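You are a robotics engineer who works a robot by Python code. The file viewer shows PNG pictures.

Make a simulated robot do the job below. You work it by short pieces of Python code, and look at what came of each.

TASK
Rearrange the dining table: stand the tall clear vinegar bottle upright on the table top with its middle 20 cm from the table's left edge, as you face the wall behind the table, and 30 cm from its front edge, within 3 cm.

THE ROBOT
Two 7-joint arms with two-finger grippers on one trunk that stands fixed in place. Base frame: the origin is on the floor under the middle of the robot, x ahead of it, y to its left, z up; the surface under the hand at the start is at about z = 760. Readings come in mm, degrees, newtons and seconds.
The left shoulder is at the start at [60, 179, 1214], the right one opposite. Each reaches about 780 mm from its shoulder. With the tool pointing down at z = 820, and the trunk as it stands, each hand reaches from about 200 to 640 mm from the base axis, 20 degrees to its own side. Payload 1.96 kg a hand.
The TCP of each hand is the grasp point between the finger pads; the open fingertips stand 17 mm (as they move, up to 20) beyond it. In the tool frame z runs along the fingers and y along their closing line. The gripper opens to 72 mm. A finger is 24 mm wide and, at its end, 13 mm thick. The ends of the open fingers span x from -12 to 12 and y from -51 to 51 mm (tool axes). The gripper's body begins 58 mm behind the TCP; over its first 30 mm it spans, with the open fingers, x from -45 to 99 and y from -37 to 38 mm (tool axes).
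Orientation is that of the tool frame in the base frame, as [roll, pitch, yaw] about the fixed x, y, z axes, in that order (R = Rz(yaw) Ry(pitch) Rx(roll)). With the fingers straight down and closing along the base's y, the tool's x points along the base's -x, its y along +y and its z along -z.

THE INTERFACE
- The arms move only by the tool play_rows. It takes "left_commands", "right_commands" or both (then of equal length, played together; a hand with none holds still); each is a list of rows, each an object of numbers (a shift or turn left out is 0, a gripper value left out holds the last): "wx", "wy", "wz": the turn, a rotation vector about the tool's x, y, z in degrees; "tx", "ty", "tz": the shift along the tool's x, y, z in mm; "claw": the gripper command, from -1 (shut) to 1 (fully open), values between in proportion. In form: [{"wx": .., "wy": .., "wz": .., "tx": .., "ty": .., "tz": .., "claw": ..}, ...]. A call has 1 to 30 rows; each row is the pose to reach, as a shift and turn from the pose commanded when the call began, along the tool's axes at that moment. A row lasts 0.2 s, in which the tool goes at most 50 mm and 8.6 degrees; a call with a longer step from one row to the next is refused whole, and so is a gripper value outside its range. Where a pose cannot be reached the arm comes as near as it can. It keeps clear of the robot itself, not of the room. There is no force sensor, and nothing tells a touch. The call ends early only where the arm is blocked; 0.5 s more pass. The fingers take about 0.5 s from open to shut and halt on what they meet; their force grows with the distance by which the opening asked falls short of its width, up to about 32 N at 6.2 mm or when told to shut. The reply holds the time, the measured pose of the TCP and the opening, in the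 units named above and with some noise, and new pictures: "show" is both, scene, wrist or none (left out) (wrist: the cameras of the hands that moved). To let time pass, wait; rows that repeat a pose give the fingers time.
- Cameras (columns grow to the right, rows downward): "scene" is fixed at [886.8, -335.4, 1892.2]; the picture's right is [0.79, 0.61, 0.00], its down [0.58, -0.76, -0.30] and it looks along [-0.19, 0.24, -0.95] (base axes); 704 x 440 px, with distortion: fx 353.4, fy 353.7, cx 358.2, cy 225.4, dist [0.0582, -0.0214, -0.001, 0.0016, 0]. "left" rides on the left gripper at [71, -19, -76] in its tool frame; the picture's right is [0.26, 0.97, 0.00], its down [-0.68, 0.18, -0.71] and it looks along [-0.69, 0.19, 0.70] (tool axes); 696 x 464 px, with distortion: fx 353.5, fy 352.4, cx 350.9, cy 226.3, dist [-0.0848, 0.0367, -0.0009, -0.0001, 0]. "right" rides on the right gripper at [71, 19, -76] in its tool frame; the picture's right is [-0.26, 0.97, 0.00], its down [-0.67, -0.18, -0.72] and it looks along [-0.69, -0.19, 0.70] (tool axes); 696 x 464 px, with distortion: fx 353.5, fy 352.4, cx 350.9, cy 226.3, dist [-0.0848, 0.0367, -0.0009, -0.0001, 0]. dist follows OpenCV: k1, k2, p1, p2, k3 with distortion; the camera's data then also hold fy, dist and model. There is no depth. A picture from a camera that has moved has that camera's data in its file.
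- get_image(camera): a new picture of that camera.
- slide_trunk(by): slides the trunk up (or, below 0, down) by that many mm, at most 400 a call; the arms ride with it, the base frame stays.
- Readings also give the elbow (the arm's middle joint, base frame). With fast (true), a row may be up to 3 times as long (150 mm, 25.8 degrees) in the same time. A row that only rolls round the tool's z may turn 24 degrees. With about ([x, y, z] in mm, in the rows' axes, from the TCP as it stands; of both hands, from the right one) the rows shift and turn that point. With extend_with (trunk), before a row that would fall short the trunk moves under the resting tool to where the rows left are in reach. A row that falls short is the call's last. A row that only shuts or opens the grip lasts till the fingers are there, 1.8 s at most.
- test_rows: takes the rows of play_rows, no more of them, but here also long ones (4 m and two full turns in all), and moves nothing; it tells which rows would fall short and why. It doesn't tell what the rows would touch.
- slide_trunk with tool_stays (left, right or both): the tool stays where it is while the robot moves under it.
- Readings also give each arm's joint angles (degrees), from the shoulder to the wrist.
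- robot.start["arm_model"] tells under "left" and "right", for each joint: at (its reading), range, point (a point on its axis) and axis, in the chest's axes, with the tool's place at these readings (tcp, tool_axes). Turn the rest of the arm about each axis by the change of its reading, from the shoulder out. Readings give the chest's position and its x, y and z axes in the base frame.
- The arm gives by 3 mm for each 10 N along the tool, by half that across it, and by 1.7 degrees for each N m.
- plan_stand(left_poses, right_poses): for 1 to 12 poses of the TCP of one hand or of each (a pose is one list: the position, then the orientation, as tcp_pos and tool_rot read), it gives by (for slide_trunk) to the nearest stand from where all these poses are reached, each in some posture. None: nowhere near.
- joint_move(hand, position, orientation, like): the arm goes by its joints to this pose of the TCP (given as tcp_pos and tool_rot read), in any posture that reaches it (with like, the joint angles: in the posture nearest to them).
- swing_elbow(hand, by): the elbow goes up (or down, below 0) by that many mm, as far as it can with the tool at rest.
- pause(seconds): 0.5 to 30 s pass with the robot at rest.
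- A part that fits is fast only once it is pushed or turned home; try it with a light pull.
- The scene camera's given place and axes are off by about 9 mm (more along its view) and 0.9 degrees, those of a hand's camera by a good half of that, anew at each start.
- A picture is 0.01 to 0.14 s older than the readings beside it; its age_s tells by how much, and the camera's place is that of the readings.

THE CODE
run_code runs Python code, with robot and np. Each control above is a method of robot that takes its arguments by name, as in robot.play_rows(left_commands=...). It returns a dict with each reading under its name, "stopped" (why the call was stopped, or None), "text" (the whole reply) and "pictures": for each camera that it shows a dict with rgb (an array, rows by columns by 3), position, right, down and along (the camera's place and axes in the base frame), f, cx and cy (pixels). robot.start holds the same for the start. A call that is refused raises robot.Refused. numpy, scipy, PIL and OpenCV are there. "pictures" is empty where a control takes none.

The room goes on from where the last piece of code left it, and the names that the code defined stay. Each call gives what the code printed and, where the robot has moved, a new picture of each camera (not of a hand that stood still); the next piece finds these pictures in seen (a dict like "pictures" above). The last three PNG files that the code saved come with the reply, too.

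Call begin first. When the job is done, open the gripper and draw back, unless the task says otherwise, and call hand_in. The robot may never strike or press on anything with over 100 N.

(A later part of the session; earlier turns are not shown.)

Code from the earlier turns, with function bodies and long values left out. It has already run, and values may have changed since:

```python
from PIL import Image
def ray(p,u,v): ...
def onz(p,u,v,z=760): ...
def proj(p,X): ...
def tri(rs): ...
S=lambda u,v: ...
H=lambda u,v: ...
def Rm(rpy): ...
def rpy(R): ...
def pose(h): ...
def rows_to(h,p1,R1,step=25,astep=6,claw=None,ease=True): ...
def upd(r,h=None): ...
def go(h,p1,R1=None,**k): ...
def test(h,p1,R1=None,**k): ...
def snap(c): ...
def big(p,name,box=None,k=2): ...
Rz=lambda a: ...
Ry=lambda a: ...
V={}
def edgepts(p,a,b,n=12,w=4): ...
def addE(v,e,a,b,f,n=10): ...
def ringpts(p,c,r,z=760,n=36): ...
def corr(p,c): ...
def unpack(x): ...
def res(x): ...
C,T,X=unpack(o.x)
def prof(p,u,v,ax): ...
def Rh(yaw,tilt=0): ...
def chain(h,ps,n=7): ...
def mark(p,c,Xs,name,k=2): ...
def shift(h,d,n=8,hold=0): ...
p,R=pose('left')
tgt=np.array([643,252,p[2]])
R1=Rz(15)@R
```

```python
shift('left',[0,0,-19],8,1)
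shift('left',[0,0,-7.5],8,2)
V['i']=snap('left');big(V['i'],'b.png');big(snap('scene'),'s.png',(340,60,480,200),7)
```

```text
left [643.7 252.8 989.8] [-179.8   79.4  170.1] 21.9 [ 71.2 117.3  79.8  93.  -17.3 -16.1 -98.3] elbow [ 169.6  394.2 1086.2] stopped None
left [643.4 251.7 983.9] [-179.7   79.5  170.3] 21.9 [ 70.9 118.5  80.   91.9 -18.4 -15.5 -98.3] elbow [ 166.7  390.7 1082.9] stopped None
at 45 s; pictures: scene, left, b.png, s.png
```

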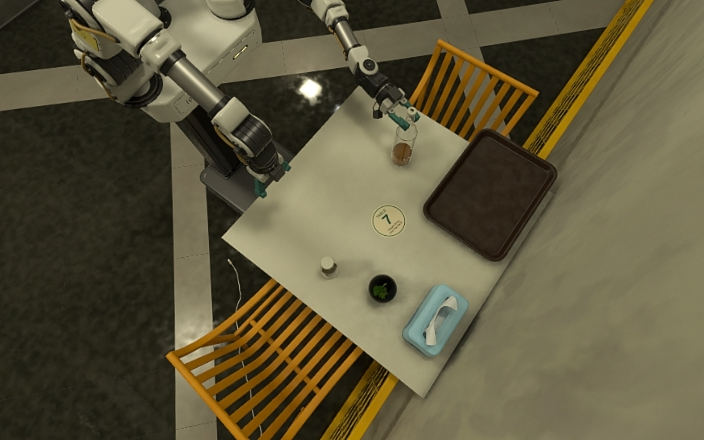

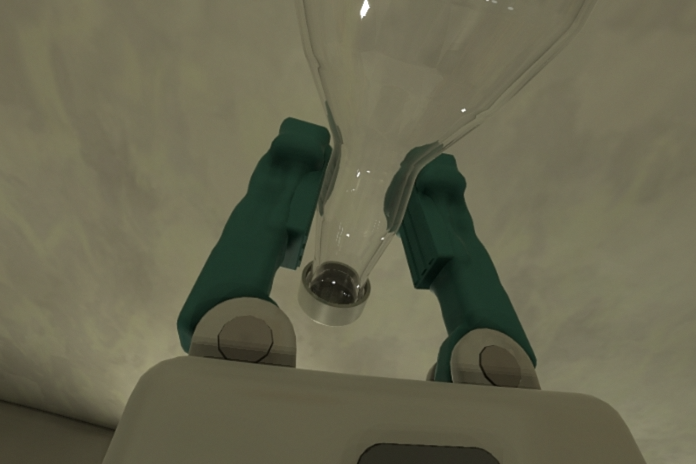

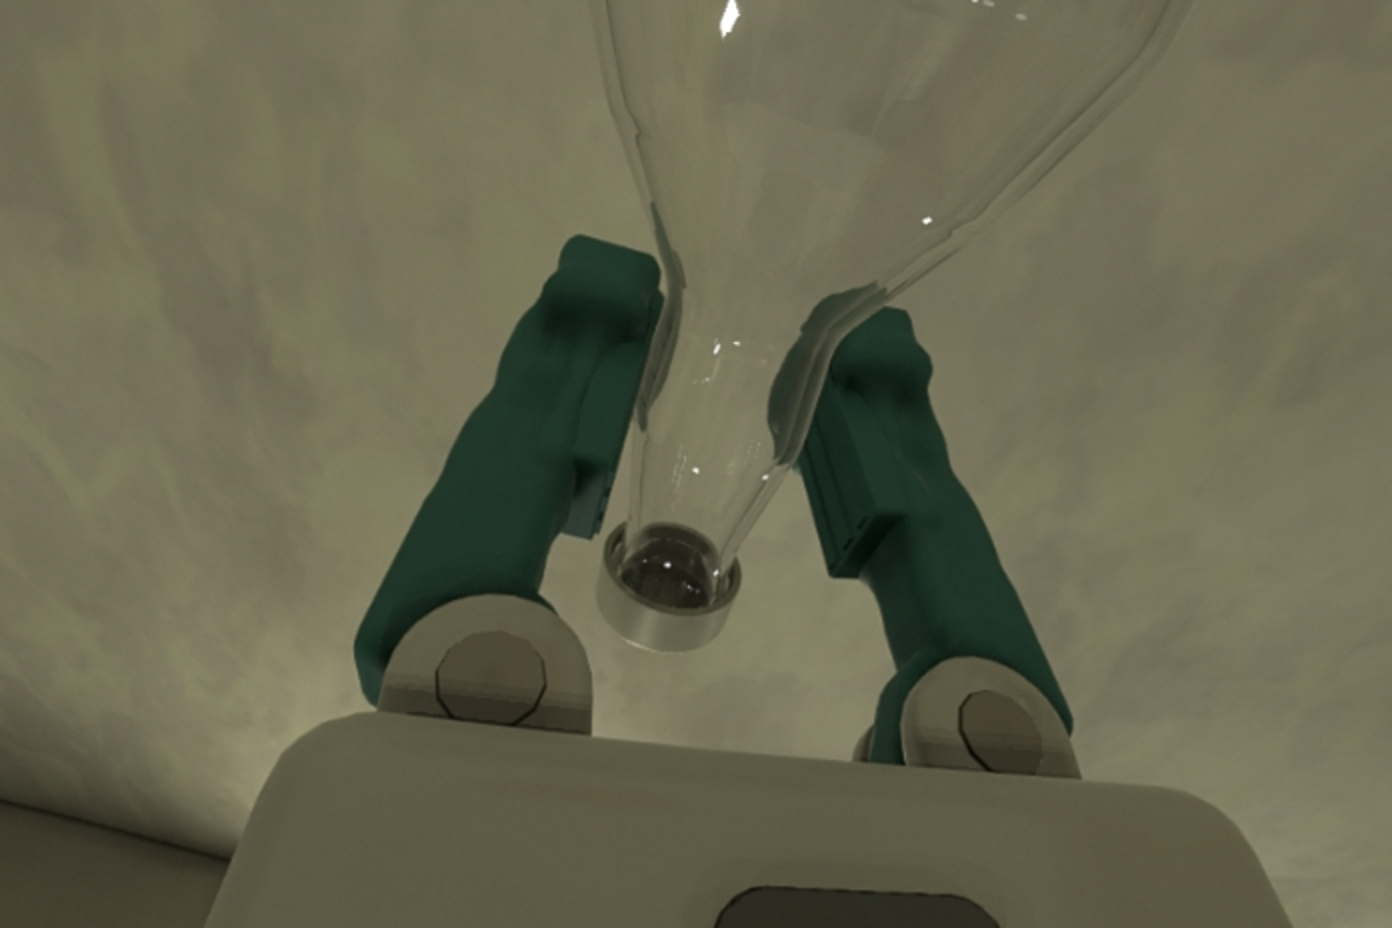

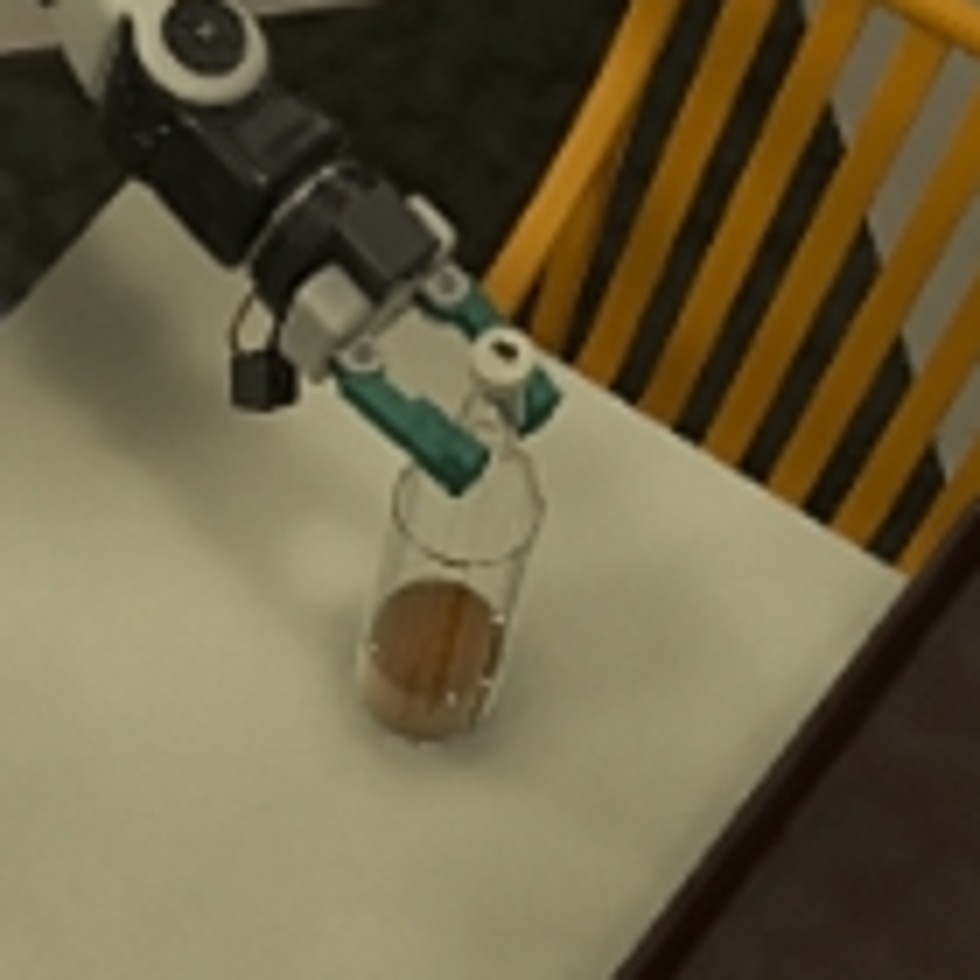

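```python
shift('left',[0,0,-1.5],2,1)
upd(robot.play_rows(left_commands=[dict(claw=c) for c in (-0.55,-0.48,-0.42,-0.36,-0.3,-0.22,-0.1,0.1,0.4,0.7,1,1)]),'left')
V['j']=snap('left');big(V['j'],'b.png')
```

```text
left [643.5 251.3 983.8] [179.7  79.6 169.6] 21.9 [ 70.8 118.9  80.3  91.7 -18.8 -15.3 -98.3] elbow [ 168.3  389.1 1080.4] stopped None
left [644.  250.  981.4] [179.2  79.9 169.6] 72.2 [ 70.9 119.7  80.3  91.7 -19.7 -15.7 -98.3] elbow [ 165.2  383.6 1072.7] stopped None
at 49 s; pictures: scene, left, b.png
```

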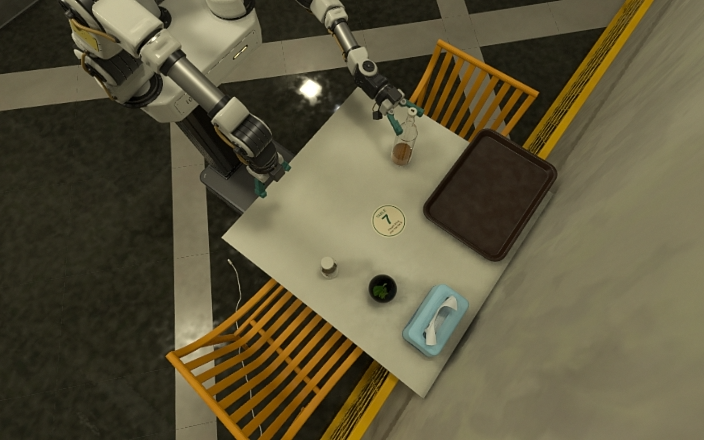

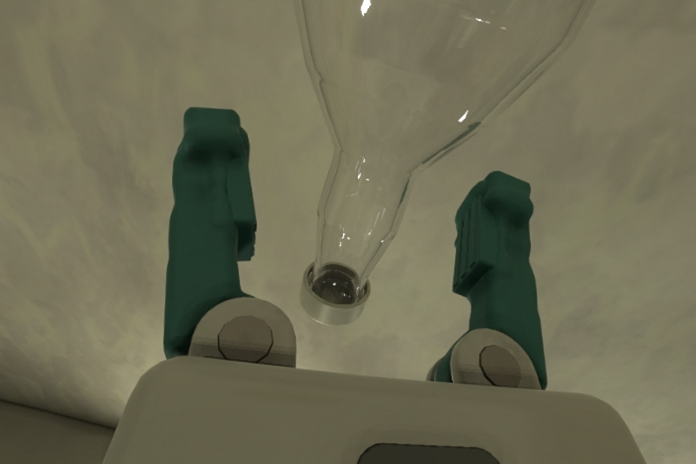

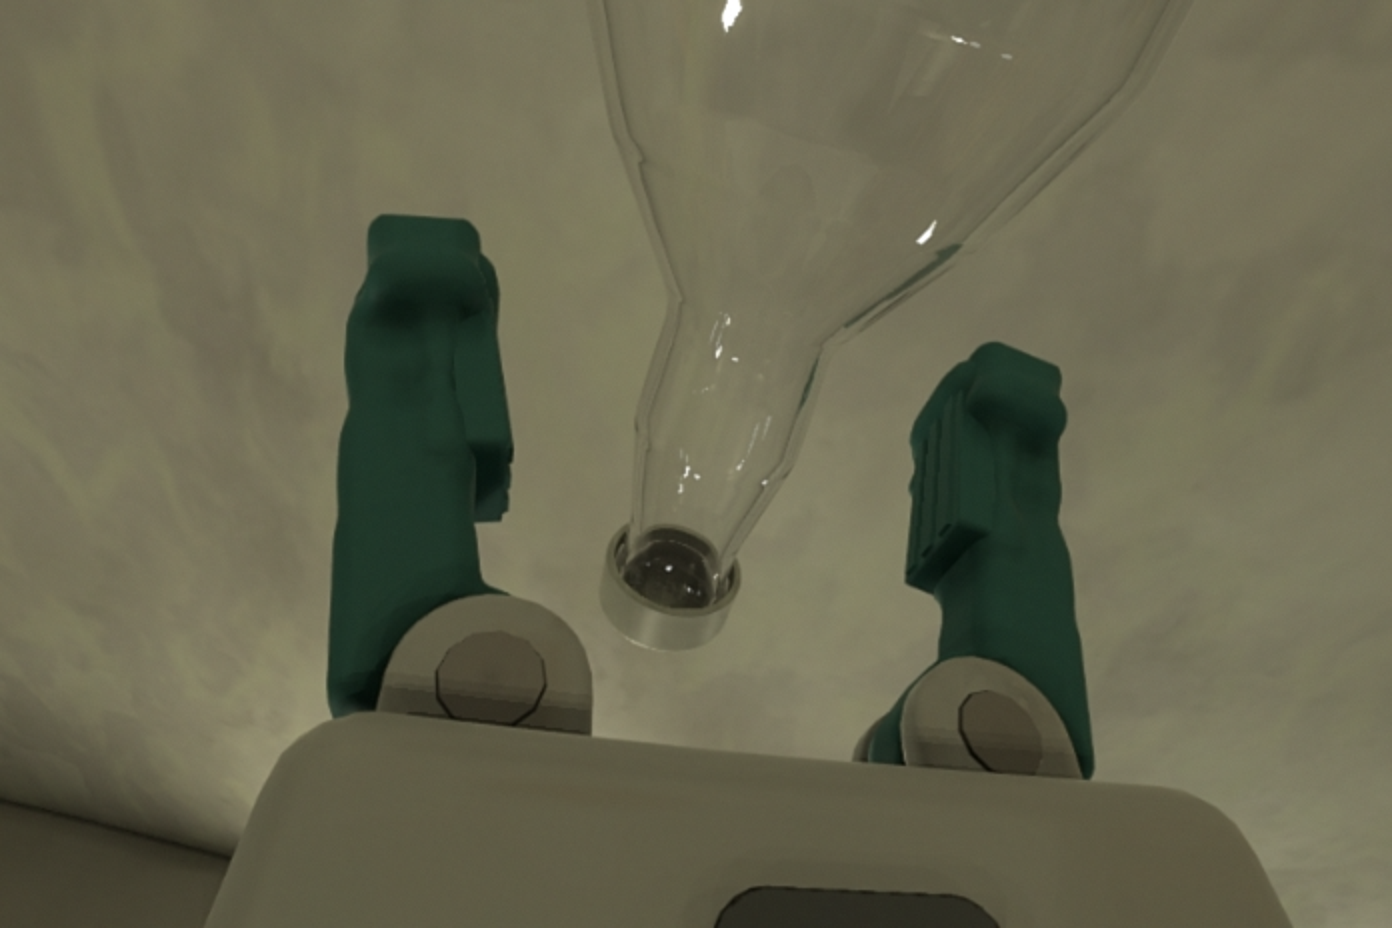

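```python
p,R=pose('left')
go('left',p+R@np.array([0,0,-115]),R,step=15)
shift('left',[-10,0,70],8)
upd(robot.pause(seconds=2),'left')
V['k']=snap('scene');big(V['k'],'s.png',(340,60,480,200),7)
Wk=corr(V['k'],C['s'])
ang=np.linspace(0,2*np.pi,16,endpoint=False)
q=dict(V['k']);mark(q,'s',[[644+35*np.cos(a),252+35*np.sin(a),757] for a in ang]+[[644,252,1032]],'m.png',k=7)
Image.open('m.png').crop((340*7,60*7,480*7,200*7)).save('m.png')
```

```text
left [ 530.6  269.5 1001.5] [179.2  79.9 169.6] 72.2 [  97.4  114.7   67.2  118.7  -19.2  -18.7 -100.9] elbow [  60.6  418.7 1090.3] stopped None
left [ 522.3  270.4 1072.7] [179.6  79.8 169.8] 72.2 [ 97.1 101.6  73.  127.4  -8.  -23.5 -98.4] elbow [  63.3  442.6 1148.6] stopped None
left [ 522.4  270.5 1072.6] [179.5  79.7 169.6] 72.2 [ 97.1 101.7  73.  127.4  -8.1 -23.5 -98.4] elbow [  63.3  442.6 1148.6] stopped None
at 56 s; pictures: scene, left, s.png, m.png
```

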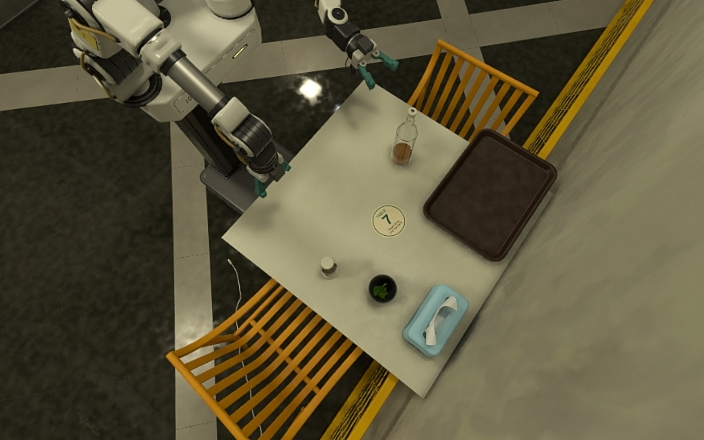

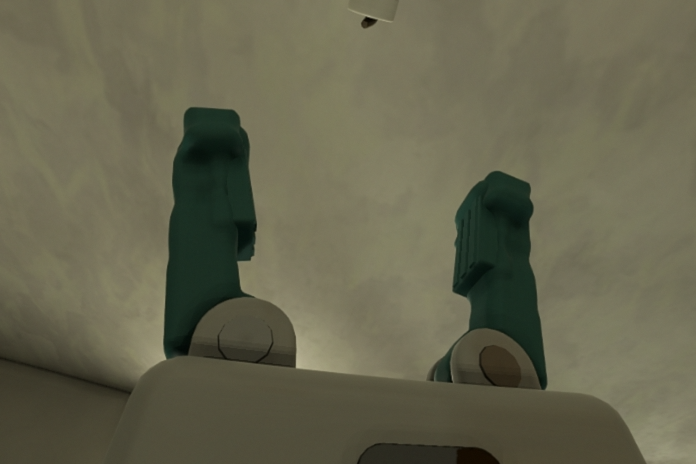

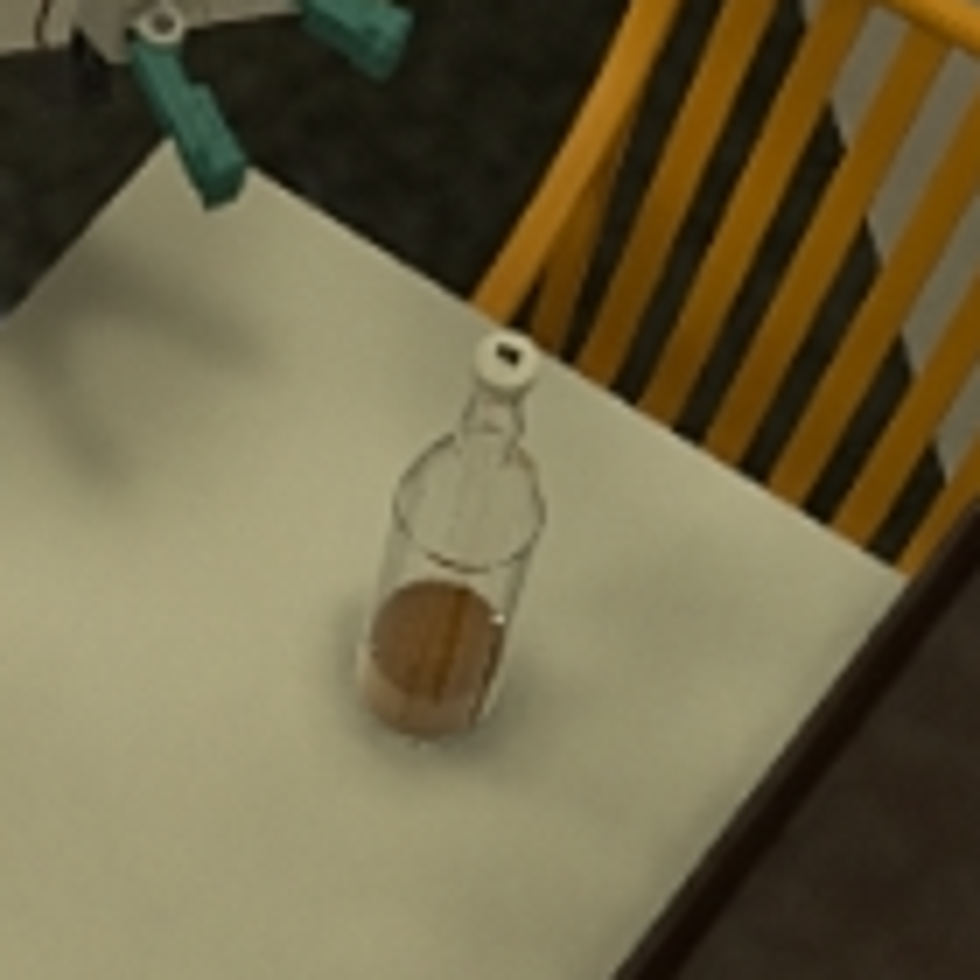

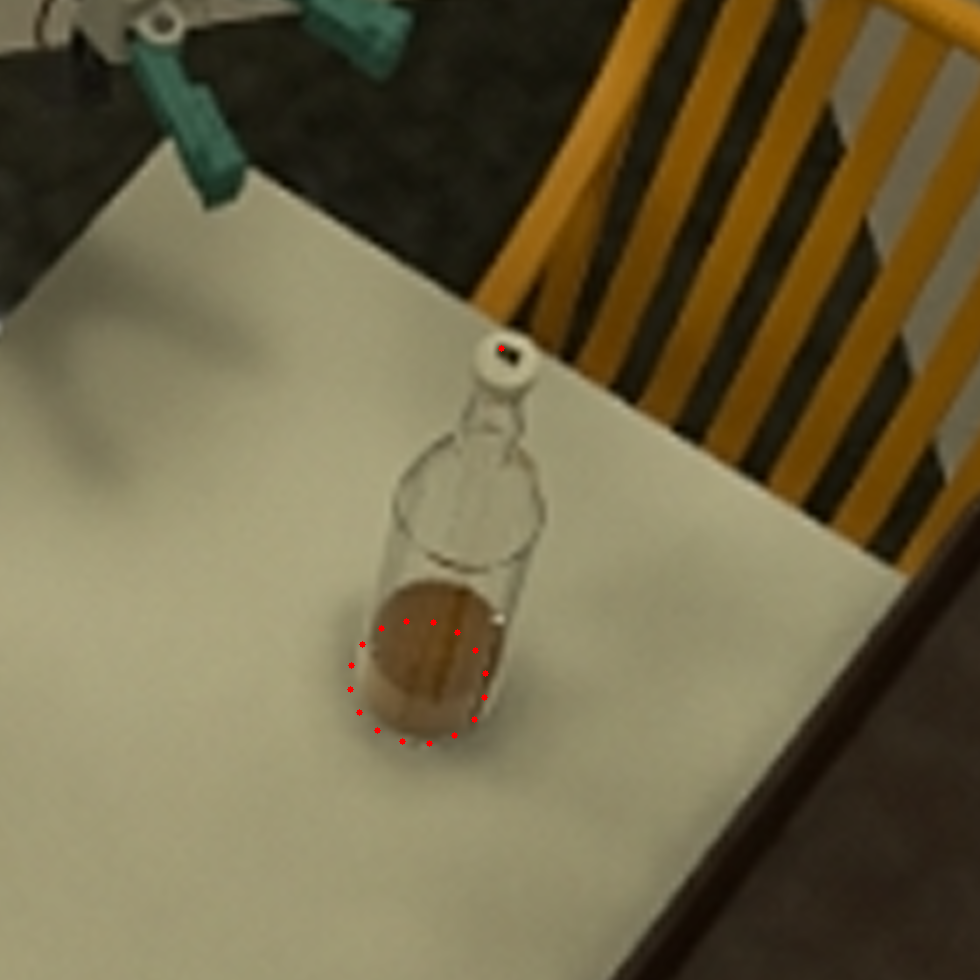

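Request:
hand_in()

```text
Handed in.
```

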